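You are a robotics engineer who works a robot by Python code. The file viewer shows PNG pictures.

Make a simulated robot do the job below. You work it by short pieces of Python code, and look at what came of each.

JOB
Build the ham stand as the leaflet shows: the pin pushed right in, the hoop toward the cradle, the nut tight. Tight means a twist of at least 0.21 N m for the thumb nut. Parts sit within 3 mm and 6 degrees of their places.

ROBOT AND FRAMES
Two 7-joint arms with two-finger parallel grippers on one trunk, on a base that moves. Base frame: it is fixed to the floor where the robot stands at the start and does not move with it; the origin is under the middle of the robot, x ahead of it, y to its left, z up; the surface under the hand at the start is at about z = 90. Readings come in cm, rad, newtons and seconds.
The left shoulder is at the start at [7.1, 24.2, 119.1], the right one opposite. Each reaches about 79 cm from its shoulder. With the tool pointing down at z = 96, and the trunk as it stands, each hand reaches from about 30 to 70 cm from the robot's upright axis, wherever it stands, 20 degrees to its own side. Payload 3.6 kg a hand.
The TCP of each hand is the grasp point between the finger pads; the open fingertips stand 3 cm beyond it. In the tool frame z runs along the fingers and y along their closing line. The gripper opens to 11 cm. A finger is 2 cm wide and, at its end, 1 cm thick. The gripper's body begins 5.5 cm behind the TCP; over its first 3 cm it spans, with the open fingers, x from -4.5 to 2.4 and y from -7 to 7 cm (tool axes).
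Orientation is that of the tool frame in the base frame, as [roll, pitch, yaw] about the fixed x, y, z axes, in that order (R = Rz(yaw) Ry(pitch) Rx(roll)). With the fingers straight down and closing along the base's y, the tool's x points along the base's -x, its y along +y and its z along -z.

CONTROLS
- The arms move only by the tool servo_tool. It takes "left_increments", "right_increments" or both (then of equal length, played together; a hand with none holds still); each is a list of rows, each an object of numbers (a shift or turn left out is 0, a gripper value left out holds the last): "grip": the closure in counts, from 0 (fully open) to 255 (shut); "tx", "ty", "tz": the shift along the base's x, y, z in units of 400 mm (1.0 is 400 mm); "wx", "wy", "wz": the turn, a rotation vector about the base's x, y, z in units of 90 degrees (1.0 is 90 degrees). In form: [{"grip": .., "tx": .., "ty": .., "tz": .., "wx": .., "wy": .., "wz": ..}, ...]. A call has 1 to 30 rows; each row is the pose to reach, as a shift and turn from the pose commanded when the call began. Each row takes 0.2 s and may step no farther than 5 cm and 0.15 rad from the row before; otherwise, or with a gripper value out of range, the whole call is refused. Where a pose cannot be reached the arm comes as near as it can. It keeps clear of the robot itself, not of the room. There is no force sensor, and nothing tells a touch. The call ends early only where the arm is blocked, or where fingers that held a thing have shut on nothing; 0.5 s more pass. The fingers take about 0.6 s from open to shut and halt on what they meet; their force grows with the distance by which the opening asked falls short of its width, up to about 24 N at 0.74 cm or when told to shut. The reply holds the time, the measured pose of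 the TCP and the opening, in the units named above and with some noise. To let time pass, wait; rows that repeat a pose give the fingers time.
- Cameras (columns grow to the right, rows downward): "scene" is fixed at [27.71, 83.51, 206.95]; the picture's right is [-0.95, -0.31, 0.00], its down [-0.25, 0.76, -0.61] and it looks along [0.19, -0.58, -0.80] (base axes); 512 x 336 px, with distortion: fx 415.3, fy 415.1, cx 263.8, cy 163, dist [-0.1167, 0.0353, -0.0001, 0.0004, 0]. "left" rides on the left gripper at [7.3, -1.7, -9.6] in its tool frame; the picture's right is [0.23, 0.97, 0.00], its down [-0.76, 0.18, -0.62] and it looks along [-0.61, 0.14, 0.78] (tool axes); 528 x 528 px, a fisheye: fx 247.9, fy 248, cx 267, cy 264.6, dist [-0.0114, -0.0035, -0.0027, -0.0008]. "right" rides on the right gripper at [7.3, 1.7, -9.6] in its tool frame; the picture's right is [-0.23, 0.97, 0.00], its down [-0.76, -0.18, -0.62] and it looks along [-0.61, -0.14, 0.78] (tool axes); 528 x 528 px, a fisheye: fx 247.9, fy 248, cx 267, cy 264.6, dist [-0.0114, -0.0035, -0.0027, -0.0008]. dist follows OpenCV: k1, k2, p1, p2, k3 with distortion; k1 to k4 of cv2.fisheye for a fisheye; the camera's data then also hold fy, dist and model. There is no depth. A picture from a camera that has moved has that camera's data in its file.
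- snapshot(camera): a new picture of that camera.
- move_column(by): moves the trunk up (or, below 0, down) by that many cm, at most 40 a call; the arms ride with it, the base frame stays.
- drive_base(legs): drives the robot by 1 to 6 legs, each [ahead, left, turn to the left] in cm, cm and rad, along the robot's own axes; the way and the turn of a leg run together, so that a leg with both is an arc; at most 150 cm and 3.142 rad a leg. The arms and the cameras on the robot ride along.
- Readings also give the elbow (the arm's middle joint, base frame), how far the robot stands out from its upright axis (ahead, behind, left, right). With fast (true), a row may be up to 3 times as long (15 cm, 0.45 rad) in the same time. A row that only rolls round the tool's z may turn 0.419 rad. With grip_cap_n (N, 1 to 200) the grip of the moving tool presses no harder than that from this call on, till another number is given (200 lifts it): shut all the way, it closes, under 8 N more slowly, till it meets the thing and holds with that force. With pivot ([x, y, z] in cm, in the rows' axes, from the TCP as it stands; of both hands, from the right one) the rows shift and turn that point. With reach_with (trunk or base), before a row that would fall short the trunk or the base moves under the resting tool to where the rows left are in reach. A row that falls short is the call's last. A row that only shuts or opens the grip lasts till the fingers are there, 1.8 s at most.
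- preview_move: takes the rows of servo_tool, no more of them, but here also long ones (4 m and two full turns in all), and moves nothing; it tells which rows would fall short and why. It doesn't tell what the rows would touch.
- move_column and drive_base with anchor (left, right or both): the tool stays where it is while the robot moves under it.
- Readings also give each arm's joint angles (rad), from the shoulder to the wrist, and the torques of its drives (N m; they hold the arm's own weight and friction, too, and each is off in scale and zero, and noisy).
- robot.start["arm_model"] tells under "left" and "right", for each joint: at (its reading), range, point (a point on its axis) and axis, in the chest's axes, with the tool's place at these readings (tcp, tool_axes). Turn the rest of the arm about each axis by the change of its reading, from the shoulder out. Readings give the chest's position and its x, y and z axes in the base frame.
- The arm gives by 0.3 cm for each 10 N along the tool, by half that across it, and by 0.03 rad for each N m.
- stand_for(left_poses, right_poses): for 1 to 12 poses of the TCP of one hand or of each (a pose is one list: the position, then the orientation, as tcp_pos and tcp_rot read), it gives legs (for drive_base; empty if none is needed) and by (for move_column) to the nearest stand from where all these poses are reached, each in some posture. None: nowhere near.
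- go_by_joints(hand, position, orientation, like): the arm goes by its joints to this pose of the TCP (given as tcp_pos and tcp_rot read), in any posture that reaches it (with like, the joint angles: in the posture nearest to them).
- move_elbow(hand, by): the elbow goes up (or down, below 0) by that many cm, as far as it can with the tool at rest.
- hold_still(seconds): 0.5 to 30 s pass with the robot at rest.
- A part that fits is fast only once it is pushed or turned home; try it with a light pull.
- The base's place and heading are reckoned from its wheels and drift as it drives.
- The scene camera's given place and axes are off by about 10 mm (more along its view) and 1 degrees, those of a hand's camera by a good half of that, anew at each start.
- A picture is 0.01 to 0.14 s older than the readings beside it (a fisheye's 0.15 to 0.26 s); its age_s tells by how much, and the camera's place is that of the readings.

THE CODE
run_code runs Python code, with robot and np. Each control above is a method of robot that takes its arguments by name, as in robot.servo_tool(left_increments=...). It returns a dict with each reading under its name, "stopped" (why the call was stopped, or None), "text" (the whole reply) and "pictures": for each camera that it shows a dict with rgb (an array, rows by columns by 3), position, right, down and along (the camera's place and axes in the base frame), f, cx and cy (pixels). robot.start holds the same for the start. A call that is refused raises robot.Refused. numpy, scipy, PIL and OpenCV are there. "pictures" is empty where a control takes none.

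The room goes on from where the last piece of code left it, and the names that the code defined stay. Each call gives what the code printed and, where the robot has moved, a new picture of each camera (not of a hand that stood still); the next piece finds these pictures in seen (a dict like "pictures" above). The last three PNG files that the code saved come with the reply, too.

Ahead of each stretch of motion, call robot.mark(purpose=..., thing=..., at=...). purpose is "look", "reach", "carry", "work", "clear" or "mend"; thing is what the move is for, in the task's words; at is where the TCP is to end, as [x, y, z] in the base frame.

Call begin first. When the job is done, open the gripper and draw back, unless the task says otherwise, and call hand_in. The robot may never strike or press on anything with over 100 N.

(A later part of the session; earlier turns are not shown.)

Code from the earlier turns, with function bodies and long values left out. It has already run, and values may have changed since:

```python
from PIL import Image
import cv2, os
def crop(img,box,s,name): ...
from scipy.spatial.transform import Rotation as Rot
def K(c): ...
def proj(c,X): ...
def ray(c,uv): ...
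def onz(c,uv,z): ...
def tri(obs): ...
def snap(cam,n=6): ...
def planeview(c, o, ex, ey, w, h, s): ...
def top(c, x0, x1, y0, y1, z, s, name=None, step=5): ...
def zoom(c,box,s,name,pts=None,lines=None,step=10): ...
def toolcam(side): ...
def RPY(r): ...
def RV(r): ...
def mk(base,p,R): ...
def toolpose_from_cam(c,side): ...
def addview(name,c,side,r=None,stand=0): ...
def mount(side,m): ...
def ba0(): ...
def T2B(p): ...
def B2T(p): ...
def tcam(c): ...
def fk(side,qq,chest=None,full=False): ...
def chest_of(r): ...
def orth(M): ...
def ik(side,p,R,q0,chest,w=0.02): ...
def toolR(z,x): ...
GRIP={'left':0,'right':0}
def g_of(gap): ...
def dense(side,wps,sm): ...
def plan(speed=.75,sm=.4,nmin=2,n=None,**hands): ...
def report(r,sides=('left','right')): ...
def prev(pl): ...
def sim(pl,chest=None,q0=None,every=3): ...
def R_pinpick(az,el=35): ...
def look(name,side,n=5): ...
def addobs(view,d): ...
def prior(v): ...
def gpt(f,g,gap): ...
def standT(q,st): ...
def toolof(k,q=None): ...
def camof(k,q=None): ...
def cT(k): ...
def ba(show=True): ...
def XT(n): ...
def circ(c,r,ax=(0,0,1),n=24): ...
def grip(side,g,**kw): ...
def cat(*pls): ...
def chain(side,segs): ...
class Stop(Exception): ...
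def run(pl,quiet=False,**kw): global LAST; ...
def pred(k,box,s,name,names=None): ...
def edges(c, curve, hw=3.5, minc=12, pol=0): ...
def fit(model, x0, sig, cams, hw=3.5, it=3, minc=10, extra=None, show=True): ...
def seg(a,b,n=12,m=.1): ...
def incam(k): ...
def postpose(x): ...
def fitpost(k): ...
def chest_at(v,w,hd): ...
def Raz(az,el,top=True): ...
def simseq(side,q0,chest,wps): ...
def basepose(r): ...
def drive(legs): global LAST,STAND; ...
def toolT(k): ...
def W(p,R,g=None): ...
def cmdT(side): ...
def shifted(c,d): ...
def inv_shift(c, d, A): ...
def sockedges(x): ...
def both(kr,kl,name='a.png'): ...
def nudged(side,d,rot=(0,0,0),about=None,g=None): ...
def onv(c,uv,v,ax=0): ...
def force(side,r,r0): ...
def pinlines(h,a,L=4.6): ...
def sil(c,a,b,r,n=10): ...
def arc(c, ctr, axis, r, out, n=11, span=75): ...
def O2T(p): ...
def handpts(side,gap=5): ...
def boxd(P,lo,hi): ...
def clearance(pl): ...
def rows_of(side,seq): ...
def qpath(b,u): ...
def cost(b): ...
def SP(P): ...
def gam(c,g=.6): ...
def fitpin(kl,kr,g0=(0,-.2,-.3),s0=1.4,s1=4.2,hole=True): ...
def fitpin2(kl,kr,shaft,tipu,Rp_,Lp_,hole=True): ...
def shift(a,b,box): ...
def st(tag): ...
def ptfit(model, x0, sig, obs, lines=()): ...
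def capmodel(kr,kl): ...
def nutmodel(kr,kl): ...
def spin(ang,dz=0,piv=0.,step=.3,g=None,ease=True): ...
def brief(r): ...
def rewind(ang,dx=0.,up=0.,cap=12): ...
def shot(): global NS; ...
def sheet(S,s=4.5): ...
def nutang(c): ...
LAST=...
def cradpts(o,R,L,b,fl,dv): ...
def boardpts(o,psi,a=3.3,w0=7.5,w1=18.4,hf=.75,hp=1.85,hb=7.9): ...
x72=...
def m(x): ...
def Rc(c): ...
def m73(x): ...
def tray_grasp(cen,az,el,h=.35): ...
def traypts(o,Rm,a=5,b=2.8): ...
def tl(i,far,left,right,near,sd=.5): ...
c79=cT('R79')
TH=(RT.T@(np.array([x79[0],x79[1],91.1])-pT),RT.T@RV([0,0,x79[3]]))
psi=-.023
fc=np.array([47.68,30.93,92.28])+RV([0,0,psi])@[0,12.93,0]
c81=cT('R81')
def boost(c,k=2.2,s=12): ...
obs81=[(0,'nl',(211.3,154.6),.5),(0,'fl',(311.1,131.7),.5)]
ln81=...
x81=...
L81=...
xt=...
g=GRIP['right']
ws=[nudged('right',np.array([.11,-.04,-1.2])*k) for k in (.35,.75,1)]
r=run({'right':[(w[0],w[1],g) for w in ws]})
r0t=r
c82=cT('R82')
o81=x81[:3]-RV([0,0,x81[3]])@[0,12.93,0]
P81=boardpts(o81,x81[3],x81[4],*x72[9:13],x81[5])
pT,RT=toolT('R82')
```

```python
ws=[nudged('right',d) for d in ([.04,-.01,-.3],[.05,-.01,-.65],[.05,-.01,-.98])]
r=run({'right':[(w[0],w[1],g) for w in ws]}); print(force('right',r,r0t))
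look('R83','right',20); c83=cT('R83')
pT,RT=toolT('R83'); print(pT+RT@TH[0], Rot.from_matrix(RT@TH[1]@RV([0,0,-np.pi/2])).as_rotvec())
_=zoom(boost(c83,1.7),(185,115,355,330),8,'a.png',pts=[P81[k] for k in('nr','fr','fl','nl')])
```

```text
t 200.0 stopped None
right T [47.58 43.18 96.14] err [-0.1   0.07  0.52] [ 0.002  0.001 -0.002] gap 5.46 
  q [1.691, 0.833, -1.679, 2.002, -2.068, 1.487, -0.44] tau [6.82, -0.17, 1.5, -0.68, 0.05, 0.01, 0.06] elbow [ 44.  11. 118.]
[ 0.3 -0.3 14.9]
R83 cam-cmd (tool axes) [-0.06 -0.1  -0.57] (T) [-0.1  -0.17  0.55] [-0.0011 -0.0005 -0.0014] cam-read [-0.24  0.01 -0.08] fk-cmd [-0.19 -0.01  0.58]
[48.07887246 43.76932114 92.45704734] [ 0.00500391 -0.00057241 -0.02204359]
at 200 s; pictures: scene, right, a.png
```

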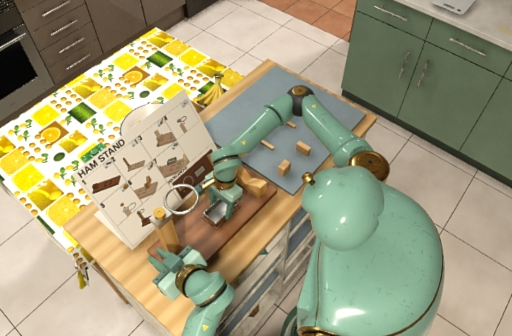

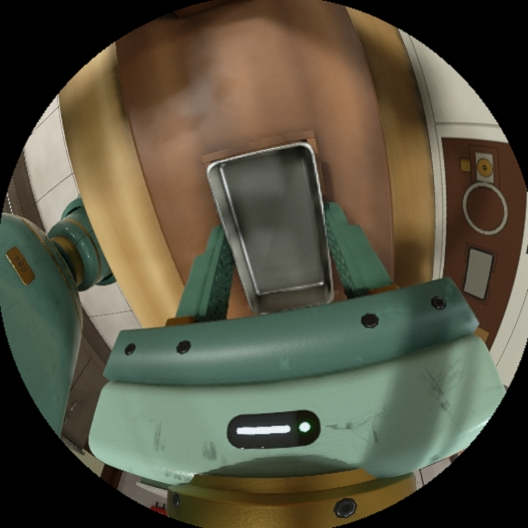

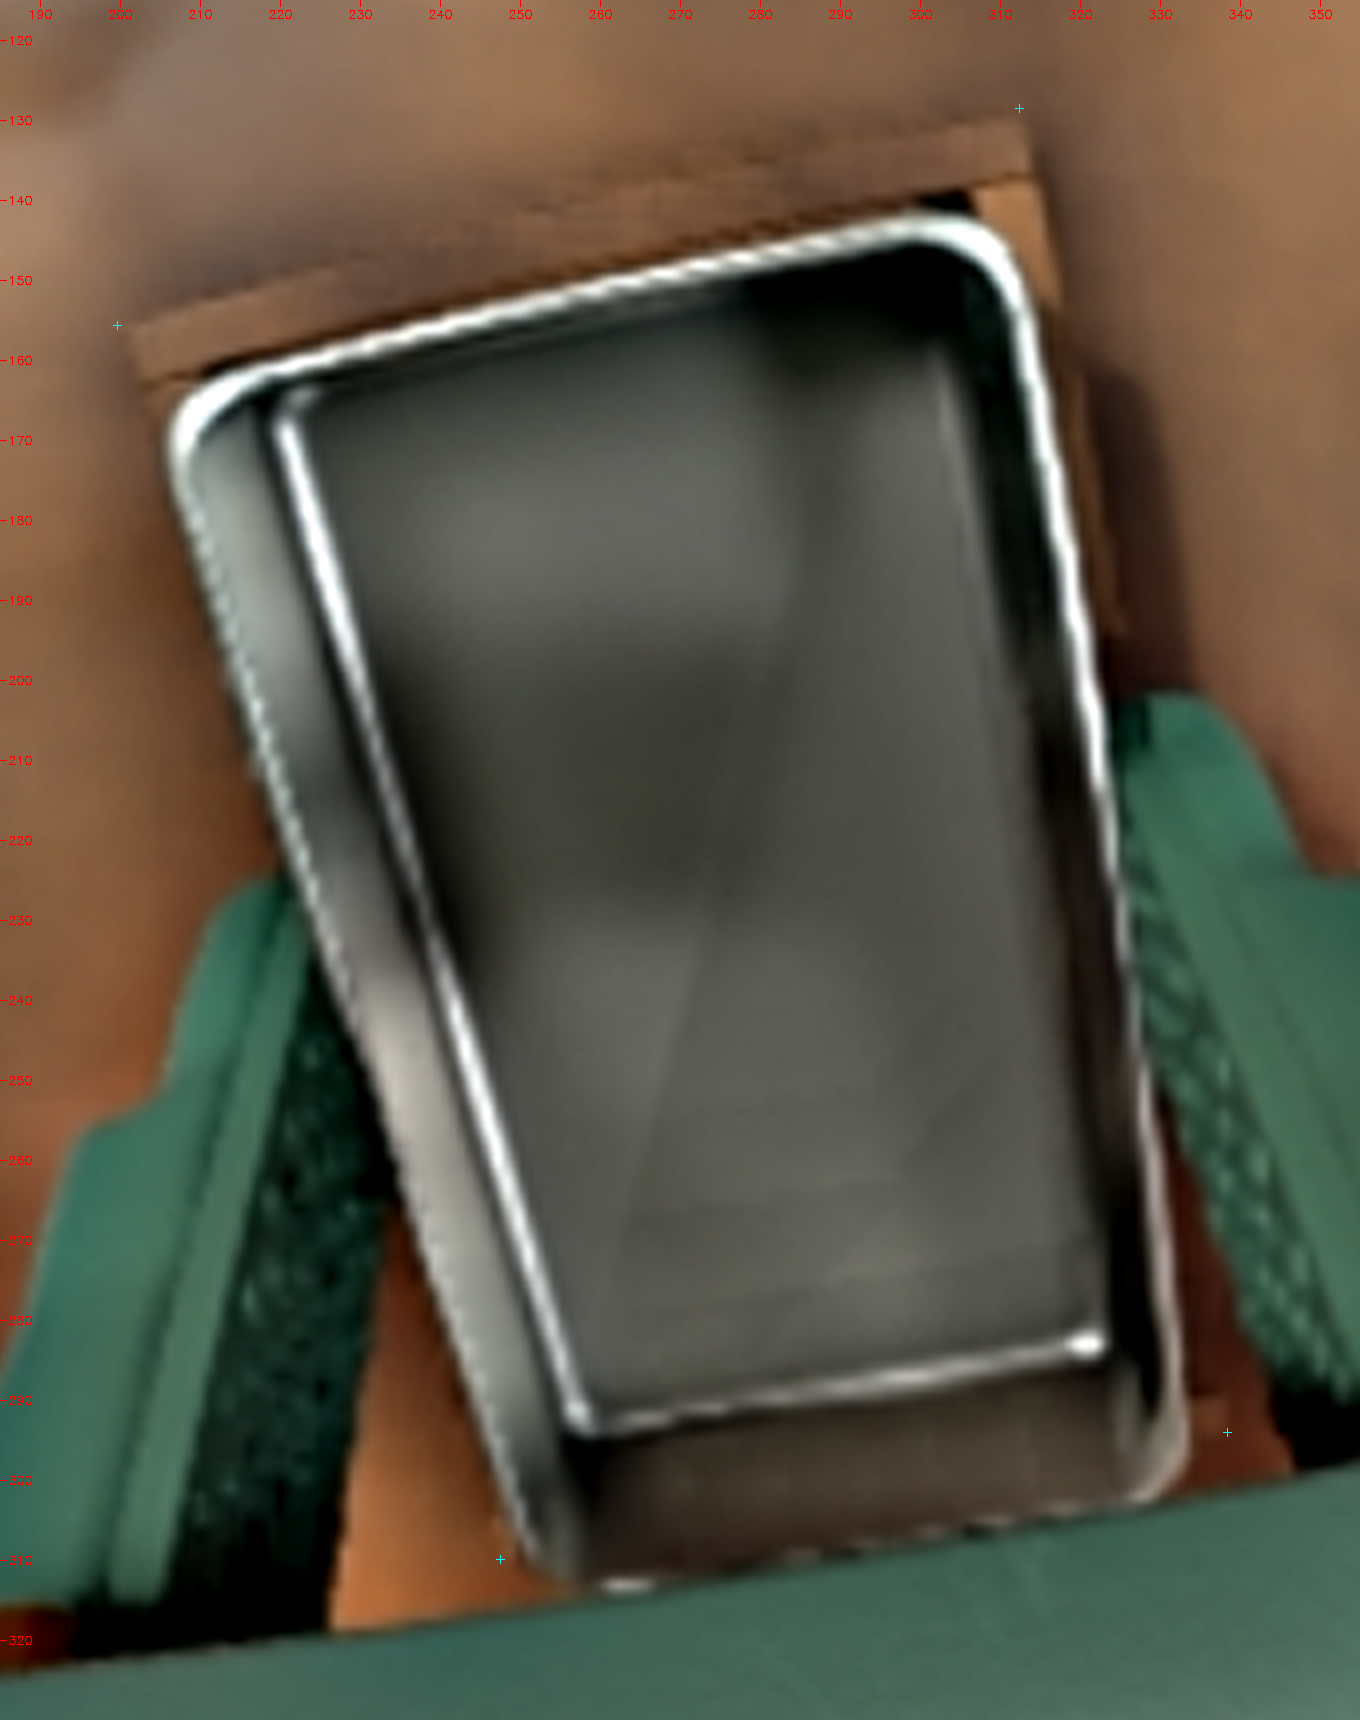

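```python
from scipy.ndimage import map_coordinates
def ridge(c,a,b,n=6,hw=2.5):
    G=c['rgb'].astype(float).mean(2); a,b=np.array(a,float),np.array(b,float); d=(b-a)/np.linalg.norm(b-a); nn=np.array([-d[1],d[0]]); out=[]
    ts=np.linspace(-hw,hw,51)
    for u in np.linspace(0,1,n):
        q=a+(b-a)*u; pr=np.mean([map_coordinates(G,(q+d*k+ts[:,None]*nn)[:,::-1].T,order=3) for k in np.linspace(-3,3,9)],0)
        out.append(q+nn*ts[pr.argmax()])
    return out
def boxfit(c,rim,bot,x0):
    def mdl(x):
        Rm=RV([x[6],x[7],0])@RV([0,0,x[3]]); P=traypts(x[:3],Rm,x[4],x[5]); Q=traypts(x[:3]-Rm[:,2]*x[8],Rm,x[4]-x[9],x[5]-x[9]); P.update({'b'+k:v_ for k,v_ in Q.items()}); return [c],P
    E=dict(far=('fl','fr'),left=('fl','nl'),right=('fr','nr'),near=('nl','nr'))
    ln=[(0,*E[k],u,.4) for k,ab in rim.items() for u in ridge(c,*ab)]+[(0,'b'+E[k][0],'b'+E[k][1],u,.5) for k,ab in bot.items() for u in ridge(c,*ab)]
    return ptfit(mdl,x0,[1,1,1,.3,.3,.003,.05,.02,1,.5],[],ln)
xa=boxfit(c79,dict(far=((222,159),(290,141.5)),left=((235,257),(249,297)),right=((326,230),(333,287)),near=((266,313.3),(322,303))),dict(far=((241,161),(266,155)),right=((311,200),(324,278)),near=((264,294.5),(321,284))),[64.2,-7.5,93,-.16,4.93,2.68,0,0,2,.2])
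xb=boxfit(c83,dict(far=((222,160.7),(290,144.3)),left=((212,190),(226,232)),right=((314,160),(327,245)),near=((264,313),(322,303))),dict(left=((222,172),(255,285)),right=((303,163),(306,180)),near=((263,292.3),(318,283.5))),[48,43.8,94.6,np.pi/2-.02,4.93,2.68,0,0,2,.2])
obs83=[(0,'nl',(201.3,155.8),.5),(0,'fl',(313,129.5),.5)]
x83=ptfit(lambda x:([c83],boardpts(x[:3]-RV([0,0,x[3]])@[0,12.93,0],x[3],x[4],*x72[9:13],x[5])),x81,[.3,.3,.5,.02,.005,.01],obs83,[(0,'fr','fl',(325.7,194),.5)])
print('rim over board',xb[2]-x83[2])
```

```text
x [64.354 -7.491 92.99  -0.157  4.904  2.68  -0.009  0.026  1.704  0.354] 
sd [0.021 0.014 0.058 0.004 0.018 0.003 0.013 0.015 0.081 0.024] 
res [ 0.3 -0.2 -0.4 -0.3 -0.2 -0.2  0.2 -0.1  0.2 -0.1 -0.2 -0.  -0.   0.3  0.6  0.2 -0.2  0.4  0.4  0.4 -0.1  0.2 -0.5 -0.2 -0.   0.   0.2  0.3  0.4  0.6 -0.8
 -0.6 -0.3 -0.1 -0.3  0.5  0.5  0.   0.  -0.3  0.1 -0.5]
x [48.097 43.717 94.531  1.543  4.97   2.68   0.047  0.042  1.962  0.341] 
sd [0.011 0.055 0.054 0.003 0.059 0.003 0.018 0.007 0.09  0.021] 
res [-0.1 -0.1  0.2 -0.3  0.3  0.1 -0.2 -0.4  0.2  0.4 -0.3 -0.8 -0.1 -0.3 -0.2  0.2 -0.4 -0.  -4.3  2.1  2.6  3.2 -3.  -1.3  0.6  0.5  0.3 -0.1  0.  -0.2 -0.
  0.3  0.4  0.2  0.1  0.1 -1.9 -1.6 -0.4  0.4  1.5  1.5]
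x [48.048 43.838 92.118 -0.024  3.305  7.892] 
sd [0.029 0.022 0.086 0.005 0.005 0.01 ] 
res [-0.   0.1  0.1 -0.1  0.1]
rim over board 2.4130072445455113
at 200 s; pictures: none, as the robot has not moved
```

```python
ws=[nudged('right',d) for d in ([0,-.05,.55],[-.01,-.17,.55])]
robot.mark(purpose='mend',thing='tray',at=nudged('right',[0,-.17,0])[0].round(1).tolist())
r=run({'right':[(w[0],w[1],g) for w in ws]}); print(force('right',r,r0t))
look('R84','right',20); c84=cT('R84')
Image.fromarray(np.vstack([zoom(boost(c_,1.7),(195,122,335,172),12,None) for c_ in (c82,c83,c84)])).save('a.png')
```

```text
t 200.6 stopped None
right T [47.56 42.93 96.3 ] err [-0.11 -0.01  0.13] [-0.004  0.003 -0.001] gap 5.47 
  q [1.696, 0.834, -1.681, 2.004, -2.063, 1.492, -0.447] tau [12.32, 0.54, 6.59, -1.2, 0.15, -0.36, 0.0] elbow [ 43.  11. 118.]
[-0.5  1.  -0.4]
R84 cam-cmd (tool axes) [-0.13  0.06  0.03] (T) [ 0.06 -0.12 -0.06] [-0.005   0.001  -0.0008] cam-read [-0.15  0.17  0.16] fk-cmd [-0.22 -0.01  0.21]
at 201 s; pictures: scene, a.png
```

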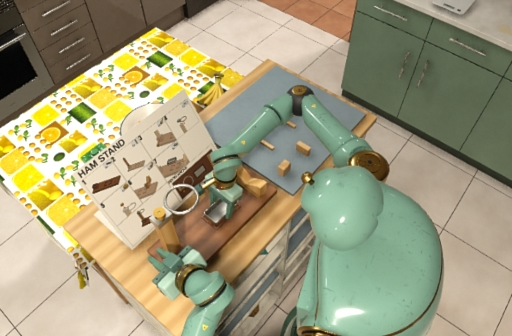

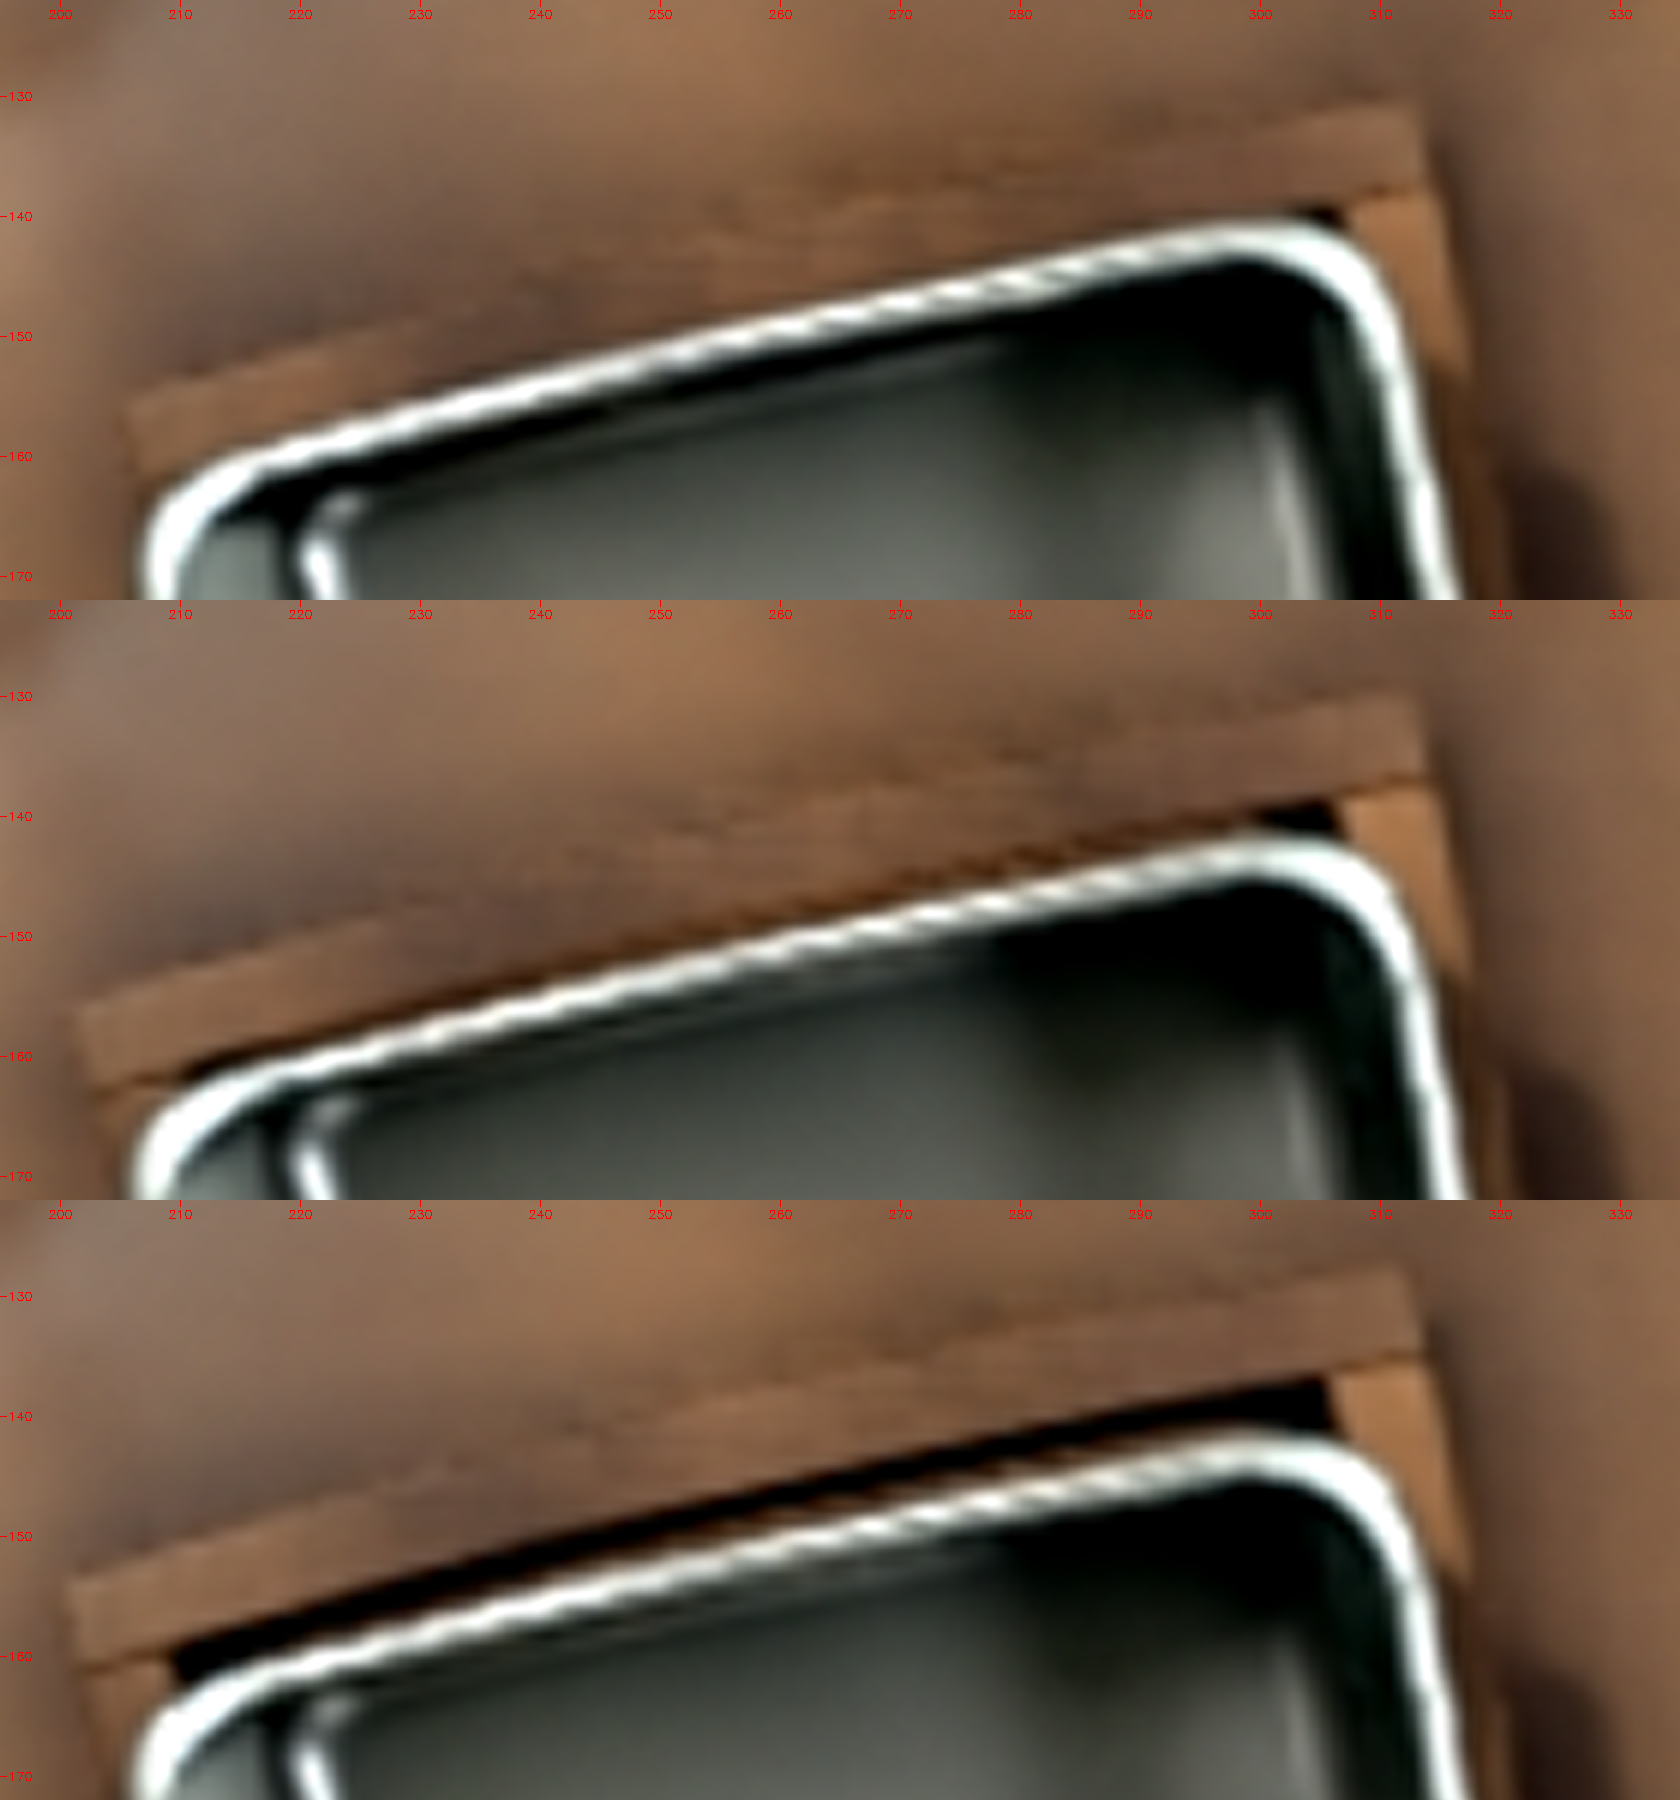

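```python
ws=[nudged('right',d) for d in ([0,0,-.25],[0,.03,-.55])]
robot.mark(purpose='carry',thing='tray',at=ws[-1][0].round(1).tolist())
r=run({'right':[(w[0],w[1],g) for w in ws]}); print(force('right',r,r0t))
look('R85','right',20); c85=cT('R85')
Image.fromarray(np.vstack([zoom(boost(c_,1.7),(195,122,335,172),12,None) for c_ in (c82,c83,c85)])).save('a.png')
Image.fromarray(np.vstack([zoom(boost(c_,1.7),(225,275,355,325),12,None) for c_ in (c82,c83,c85)])).save('b.png')
```

```text
t 201.3 stopped None
right T [47.43 43.14 95.97] err [-0.24  0.17  0.35] [-0.005 -0.001 -0.   ] gap 5.5 
  q [1.689, 0.833, -1.684, 2.004, -2.073, 1.489, -0.44] tau [9.13, 0.84, 4.01, -1.01, 0.29, -0.07, 0.01] elbow [ 44.  11. 118.]
[0.3 1.4 7. ]
R85 cam-cmd (tool axes) [-0.01  0.02 -0.35] (T) [ 0.02 -0.08  0.34] [-0.0059 -0.0013 -0.0016] cam-read [-0.24  0.26 -0.04] fk-cmd [-0.25 -0.08  0.45]
at 201 s; pictures: scene, right, a.png, b.png
```

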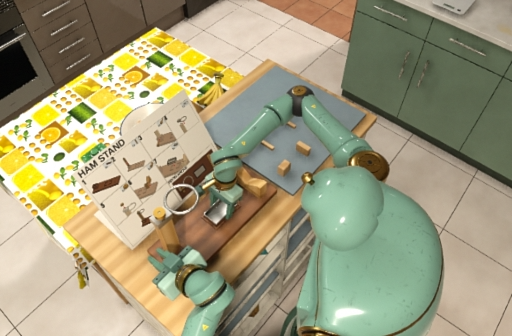

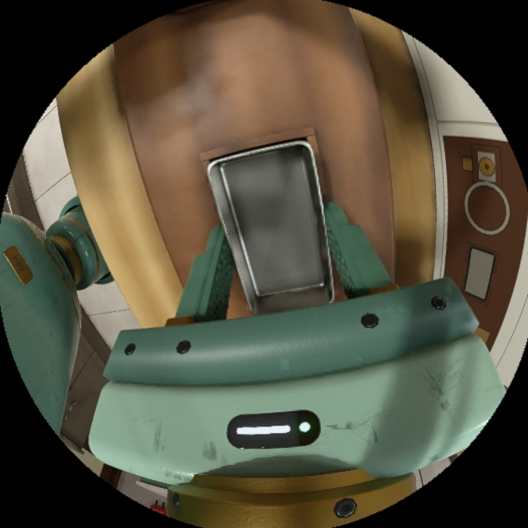

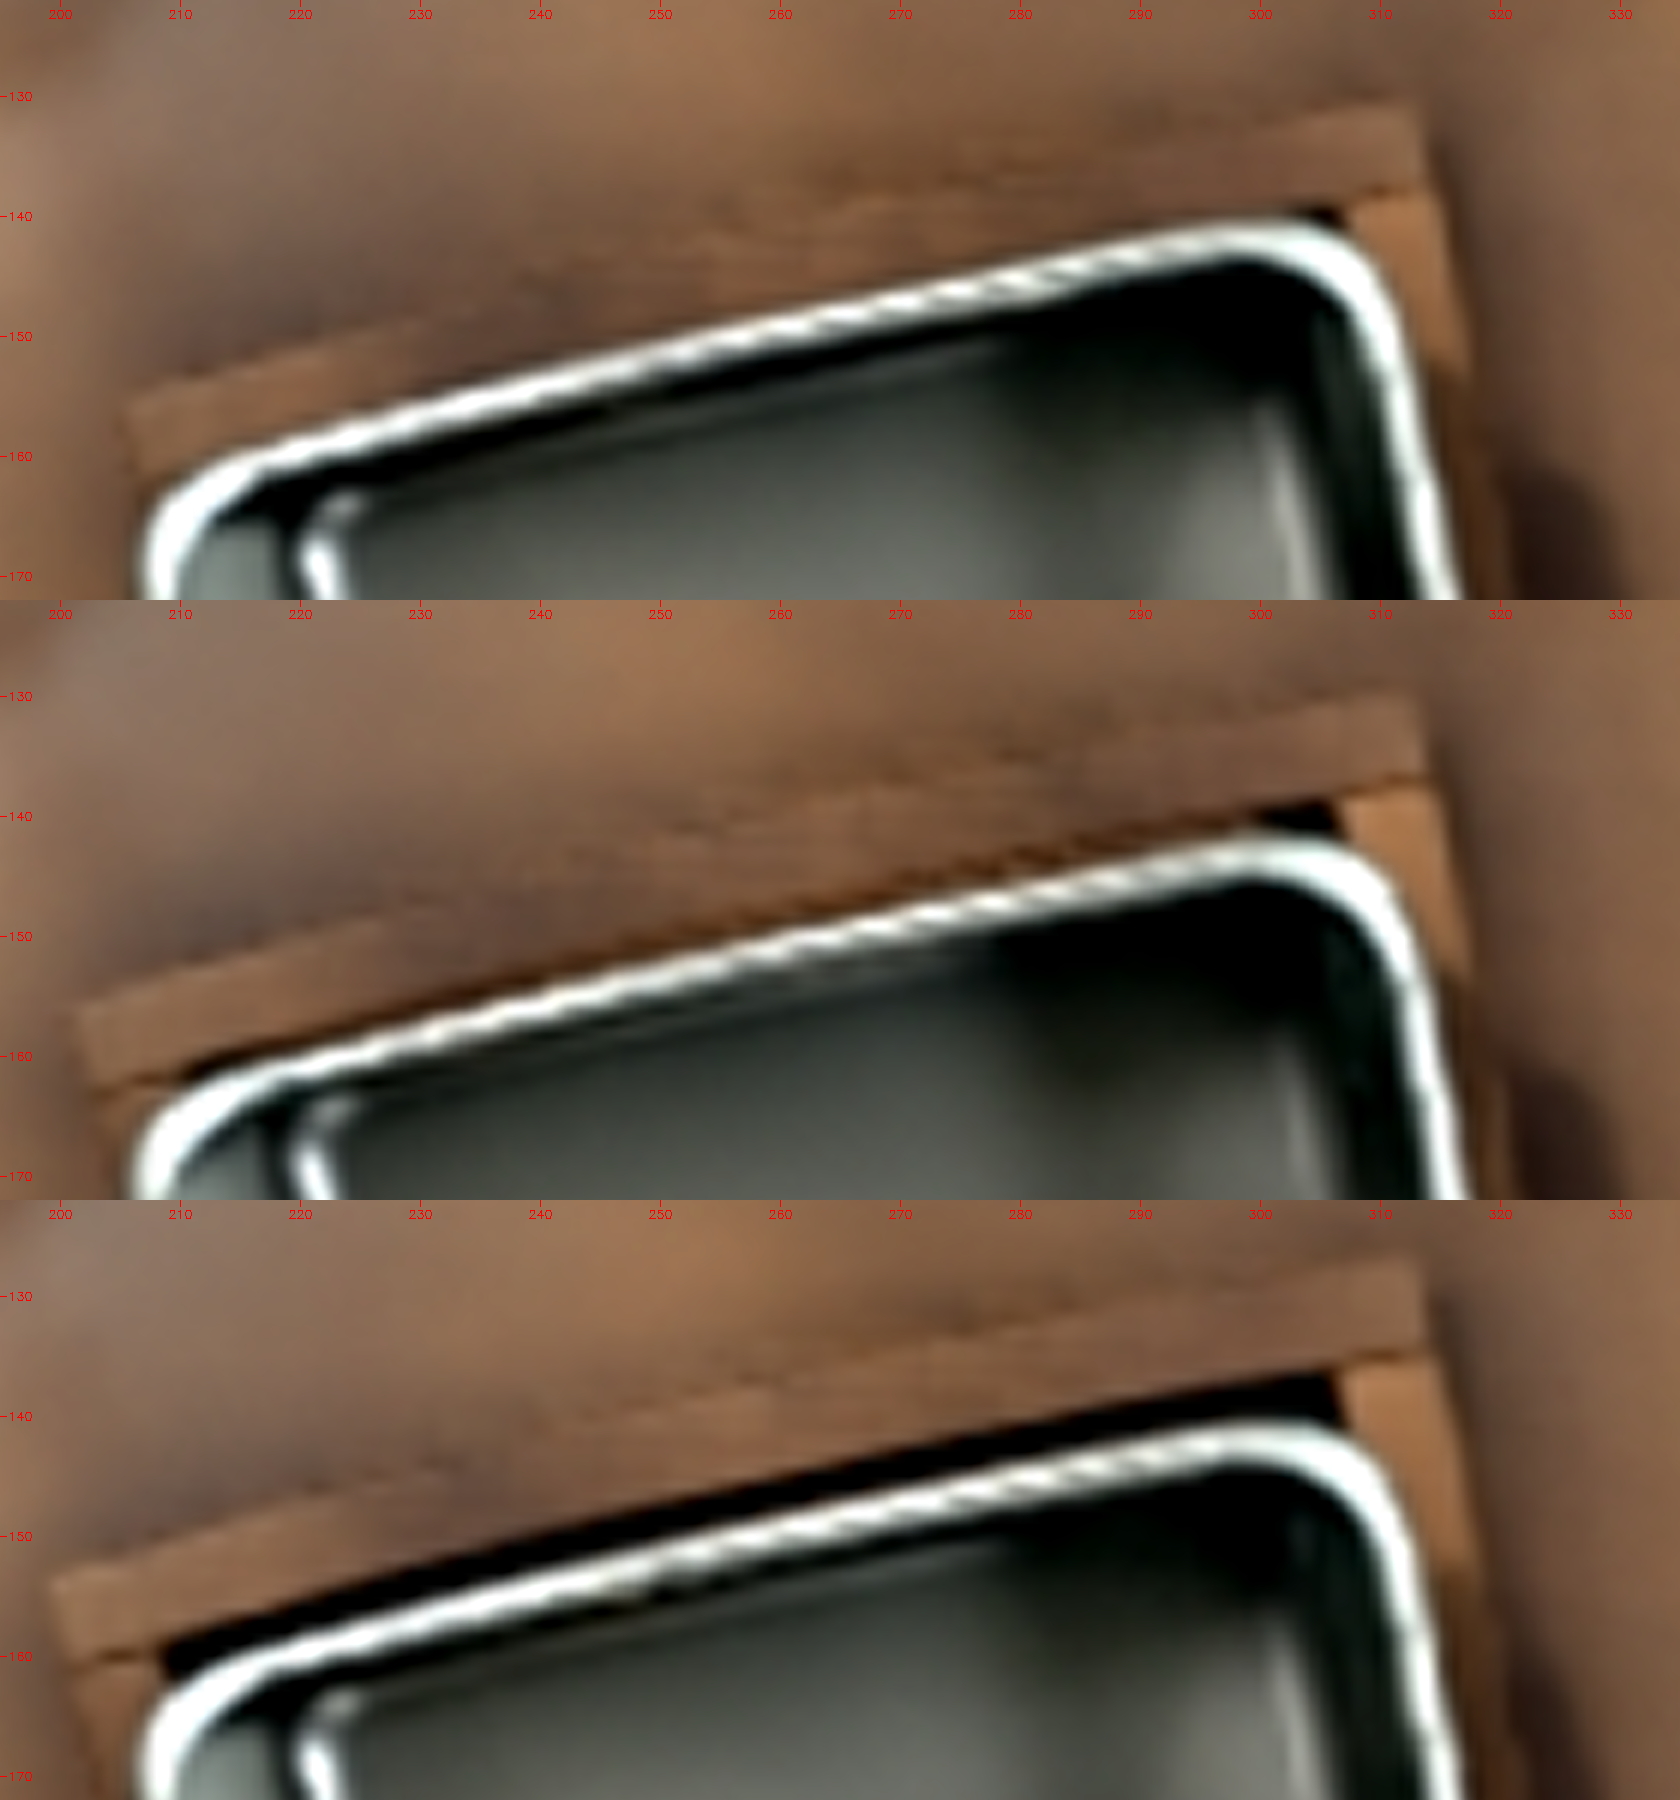

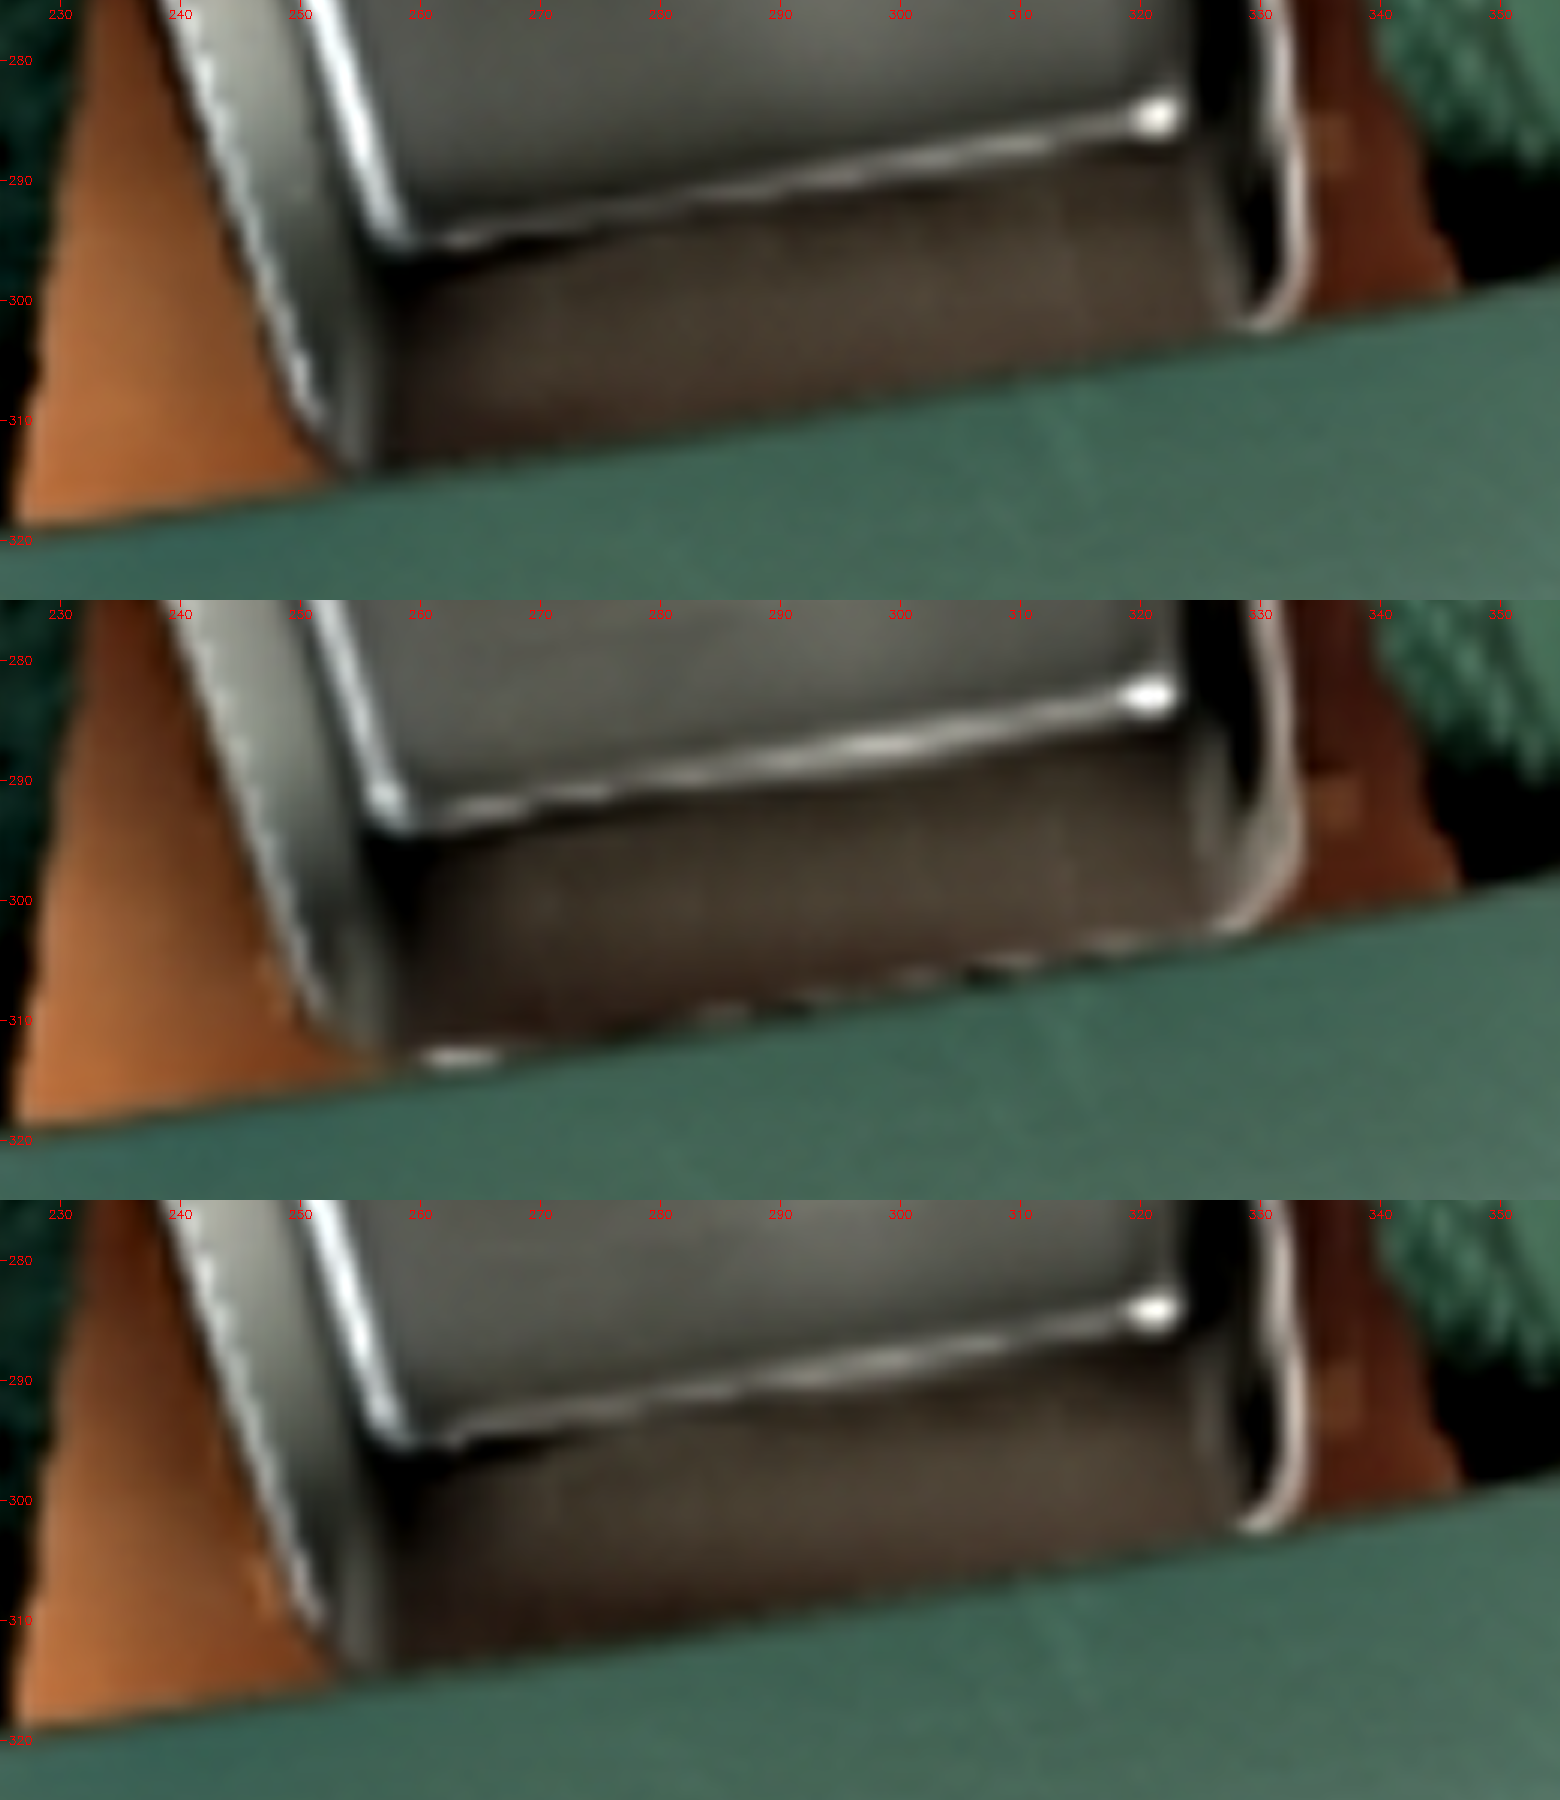

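```python
p,R=cmdT('right'); pL,RL=cmdT('left'); print(p,pL,LAST['left_joint angles'],LAST['left_elbow'] if 'left_elbow' in LAST else [k for k in LAST])
pl=plan(right=[W(p+[0,-.6,5],R,g_of(7.8)),W([40,40,104],Raz(78,70),g_of(9.5)),W([30,35,108],Raz(62,58),0)],left=[W(pL+[-8,2,0],RL,0)],speed=.7,sm=.35)
prev(pl); sim(pl,every=2); 
try: print(clearance(pl))
except Exception as e: print(e)
```

```text
[48.12029528 43.35930812 95.61723661] [ 40.  71. 115.] [1.391, 0.81, -1.042, 2.459, 1.147, -1.738, 1.639] [43.67, 84.87, 113.0]
9 rows: left hand would fall short: row 3, 4, 5, 6, 7, 8, 9 (row 3: joint 4 at its end (1 is at the shoulder); short by 0.9 cm and 0.0 rad; the last pose is in reach with the trunk moved by -20.0 cm; with reach_with the robot looks for a place from which the rows are in reach)
right hand would fall short: row 6, 7, 8, 9 (row 6: joint 4 at its end (1 is at the shoulder); short by 2.4 cm and 0.07 rad; the last pose is in reach with the trunk moved by -20.0 cm; with reach_with the robot looks for a place from which the rows are in reach)
right 1 [ 1.76  0.86 -1.65  2.04 -2.02  1.55 -0.46] 0.0 elb [ 43.  10. 120.] wr [ 47.  38. 118.] tcp [ 47.  42. 100.]
right 3 [ 1.78  1.   -1.56  2.31 -2.04  1.54 -0.2 ] 0.0 elb [ 41.   6. 120.] wr [ 41.  35. 121.] tcp [ 42.  40. 103.]
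right 5 [ 1.8   1.11 -1.47  2.5  -1.99  1.54  0.04] 0.107 elb [ 39.   3. 121.] wr [ 36.  32. 123.] tcp [ 36.  38. 105.]
right 7 [ 1.86  1.15 -1.36  2.5  -1.8   1.62  0.09] 0.384 elb [ 38.   2. 122.] wr [ 36.  30. 127.] tcp [ 31.  35. 107.]
right 8 [ 1.88  1.16 -1.33  2.5  -1.75  1.65  0.11] 0.448 elb [ 38.   2. 122.] wr [ 36.  30. 128.] tcp [ 30.  35. 108.]
left 1 [ 1.38  0.86 -1.03  2.5   1.16 -1.72  1.64] 0.005 elb [ 10.  96. 113.] wr [ 21.  71. 123.] tcp [ 38.  71. 115.]
left 3 [ 1.38  0.9  -0.98  2.5   1.25 -1.72  1.6 ] 0.089 elb [  9.  96. 114.] wr [ 21.  72. 124.] tcp [ 36.  71. 115.]
left 5 [ 1.36  0.93 -0.9   2.5   1.37 -1.71  1.55] 0.168 elb [  7.  97. 114.] wr [ 20.  73. 125.] tcp [ 34.  72. 115.]
left 7 [ 1.32  0.97 -0.79  2.5   1.48 -1.72  1.49] 0.235 elb [  6.  97. 113.] wr [ 19.  75. 126.] tcp [ 32.  73. 115.]
left 8 [ 1.29  0.97 -0.75  2.5   1.52 -1.73  1.47] 0.25 elb [  6.  97. 113.] wr [ 19.  75. 127.] tcp [ 32.  73. 115.]
right to post [9.7, 10.2, 11.5, 13.4, 15.9, 18.8, 22.0, 25.0, 26.7] 
  min z [94, 97, 98, 100, 101, 102, 103, 104, 105]
left to post [4.9, 5.4, 6.2, 7.1, 8.0, 9.0, 9.9, 10.8, 11.3] 
  min z [109, 109, 109, 109, 109, 109, 109, 109, 109]
None
at 201 s; pictures: scene
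```

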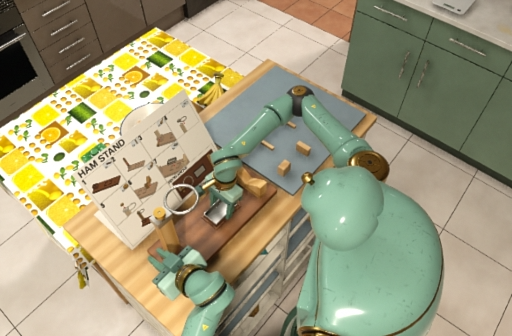

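```python
def retreat(): 
    p,R=cmdT('right'); pL,RL=cmdT('left')
    return plan(right=[W(p+[0,-.6,5],R,g_of(7.8)),W([44,39,105.5],Raz(83,74),g_of(9.5)),W([39,30,109],Raz(72,66),0)],left=[W(pL+[-4,9,0],RL,0)],speed=.7,sm=.35)
pl=retreat(); prev(pl); sim(pl,every=2); clearance(pl)
```

```text
9 rows: right hand would fall short: row 8, 9 (row 8: joint 4 at its end (1 is at the shoulder); short by 0.8 cm and 0.017 rad; the last pose is in reach with the trunk moved by -10.0 cm; with reach_with the robot looks for a place from which the rows are in reach)
right 1 [ 1.76  0.86 -1.65  2.02 -2.02  1.55 -0.48] 0.0 elb [ 43.  10. 120.] wr [ 47.  38. 118.] tcp [48. 42. 99.]
right 3 [ 1.83  0.99 -1.59  2.19 -1.97  1.6  -0.39] 0.0 elb [ 41.   6. 121.] wr [ 44.  35. 122.] tcp [ 45.  40. 104.]
right 5 [ 1.87  1.2  -1.51  2.38 -1.92  1.61 -0.3 ] 0.0 elb [ 37.   1. 121.] wr [ 41.  29. 125.] tcp [ 42.  35. 107.]
right 7 [ 1.91  1.44 -1.45  2.5  -1.83  1.6  -0.31] 0.024 elb [ 31.  -4. 121.] wr [ 38.  24. 126.] tcp [ 39.  31. 109.]
right 8 [ 1.93  1.49 -1.44  2.5  -1.79  1.62 -0.35] 0.053 elb [ 30.  -5. 121.] wr [ 38.  22. 127.] tcp [ 39.  30. 109.]
left 1 [ 1.36  0.89 -1.01  2.48  1.14 -1.66  1.58] 0.0 elb [  9.  96. 113.] wr [ 22.  72. 123.] tcp [ 39.  72. 115.]
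left 3 [ 1.33  1.   -0.97  2.49  1.14 -1.55  1.51] 0.0 elb [  5.  97. 114.] wr [ 21.  75. 123.] tcp [ 38.  75. 115.]
left 5 [ 1.3   1.12 -0.93  2.5   1.15 -1.42  1.42] 0.0 elb [  2.  98. 114.] wr [ 20.  77. 123.] tcp [ 37.  77. 115.]
left 7 [ 1.27  1.23 -0.9   2.5   1.15 -1.3   1.34] 0.0 elb [ -1.  99. 115.] wr [ 19.  79. 123.] tcp [ 36.  79. 115.]
left 8 [ 1.26  1.25 -0.9   2.49  1.15 -1.27  1.32] 0.0 elb [ -2.  99. 115.] wr [ 18.  80. 123.] tcp [ 36.  80. 115.]
right to post [9.7, 10.2, 11.4, 13.3, 15.6, 18.7, 21.9, 24.7, 26.2] 
  min z [94, 96, 99, 101, 102, 104, 105, 105, 106]
left to post [5.0, 5.7, 6.4, 7.2, 8.0, 8.7, 9.5, 10.2, 10.5] 
  min z [109, 109, 109, 109, 109, 109, 109, 109, 109]
at 201 s; pictures: scene
```

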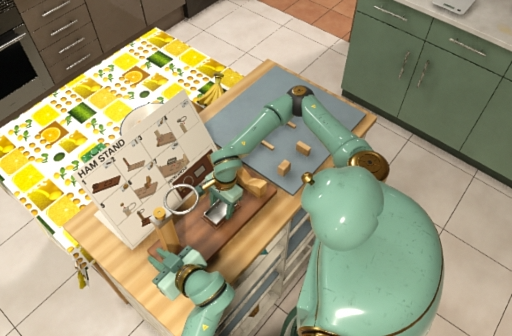

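```python
def retreat(): 
    p,R=cmdT('right'); pL,RL=cmdT('left')
    return plan(right=[W(p+[0,-.6,5],R,g_of(7.8)),W([45.5,39,105.5],Raz(85,76),g_of(9.5)),W([42,32,112],Raz(80,72),0)],left=[W(pL+[-3.5,11,0],RL,0)],speed=.7,sm=.35)
pl=retreat(); tx=robot.preview_move(**{s+'_increments':rows_of(s,q_) for s,q_ in pl.items()})['text']; print(tx)
assert 'every row is in reach' in tx
robot.mark(purpose='clear',thing='tray',at=pl['right'][-1][0].round(1).tolist())
wu=nudged('right',[0,0,.3])
run({'right':[(wu[0],wu[1],GRIP['right']),(wu[0],wu[1],g_of(7.5))]})
look('R86','right',10)
r=run(retreat())
look('R87','right',15); look('L87','left',15); look('S87','scene',15)
_=zoom(boost(cT('R86'),1.5),(175,105,365,335),6,'a.png')
Image.fromarray(cT('R87')['rgb'][:330]).resize((1848,1155),Image.BICUBIC).save('b.png')
_=zoom(cT('S87'),(130,150,300,290),10,'c.png')
```

```text
every row is in reach
t 202.0 stopped None
right T [47.76 42.91 96.01] err [ 0.09 -0.06  0.09] [-0.005 -0.001 -0.   ] gap 7.47 
  q [1.691, 0.833, -1.684, 2.004, -2.073, 1.489, -0.442] tau [12.24, -0.23, 6.1, -0.77, 0.17, -0.37, -0.05] elbow [ 44.  11. 118.]
R86 cam-cmd (tool axes) [-0.2  -0.07 -0.1 ] (T) [-0.08 -0.22  0.06] [-0.0073 -0.001  -0.0014] cam-read [-0.16 -0.17 -0.  ] fk-cmd [-0.19 -0.08  0.19]
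t 204.8 stopped None
right T [ 41.55  31.52 112.06] err [ 0.01 -0.1   0.06] [-0.001 -0.    -0.003] gap 10.79 
  q [2.009, 1.302, -1.436, 2.354, -1.799, 1.805, -0.499] tau [6.98, -2.65, 4.66, -3.12, 0.08, -0.41, 0.01] elbow [ 35.  -2. 123.]
left T [ 36.16  81.53 114.92] err [ 0.05 -0.1  -0.08] [ 0.001  0.007 -0.002] gap 10.99 
  q [1.232, 1.292, -0.864, 2.443, 1.18, -1.185, 1.223] tau [9.04, 3.24, 5.97, -0.91, -0.37, 0.12, 0.21] elbow [ -3.  99. 116.]
R87 cam-cmd (tool axes) [-0.18  0.01 -0.16] (T) [-0.03 -0.22  0.1 ] [-0.0035  0.0009 -0.0013] cam-read [-0.11 -0.02 -0.08] fk-cmd [-0.25 -0.13  0.24]
L87 cam-cmd (tool axes) [ 0.   -0.14  0.21] (T) [ 0.19 -0.14 -0.09] [-0.0008  0.004  -0.0051] cam-read [-0.05 -0.04  0.13] fk-cmd [-0.12 -0.16  0.07]
at 205 s; pictures: scene, right, left, a.png, b.png, c.png
```

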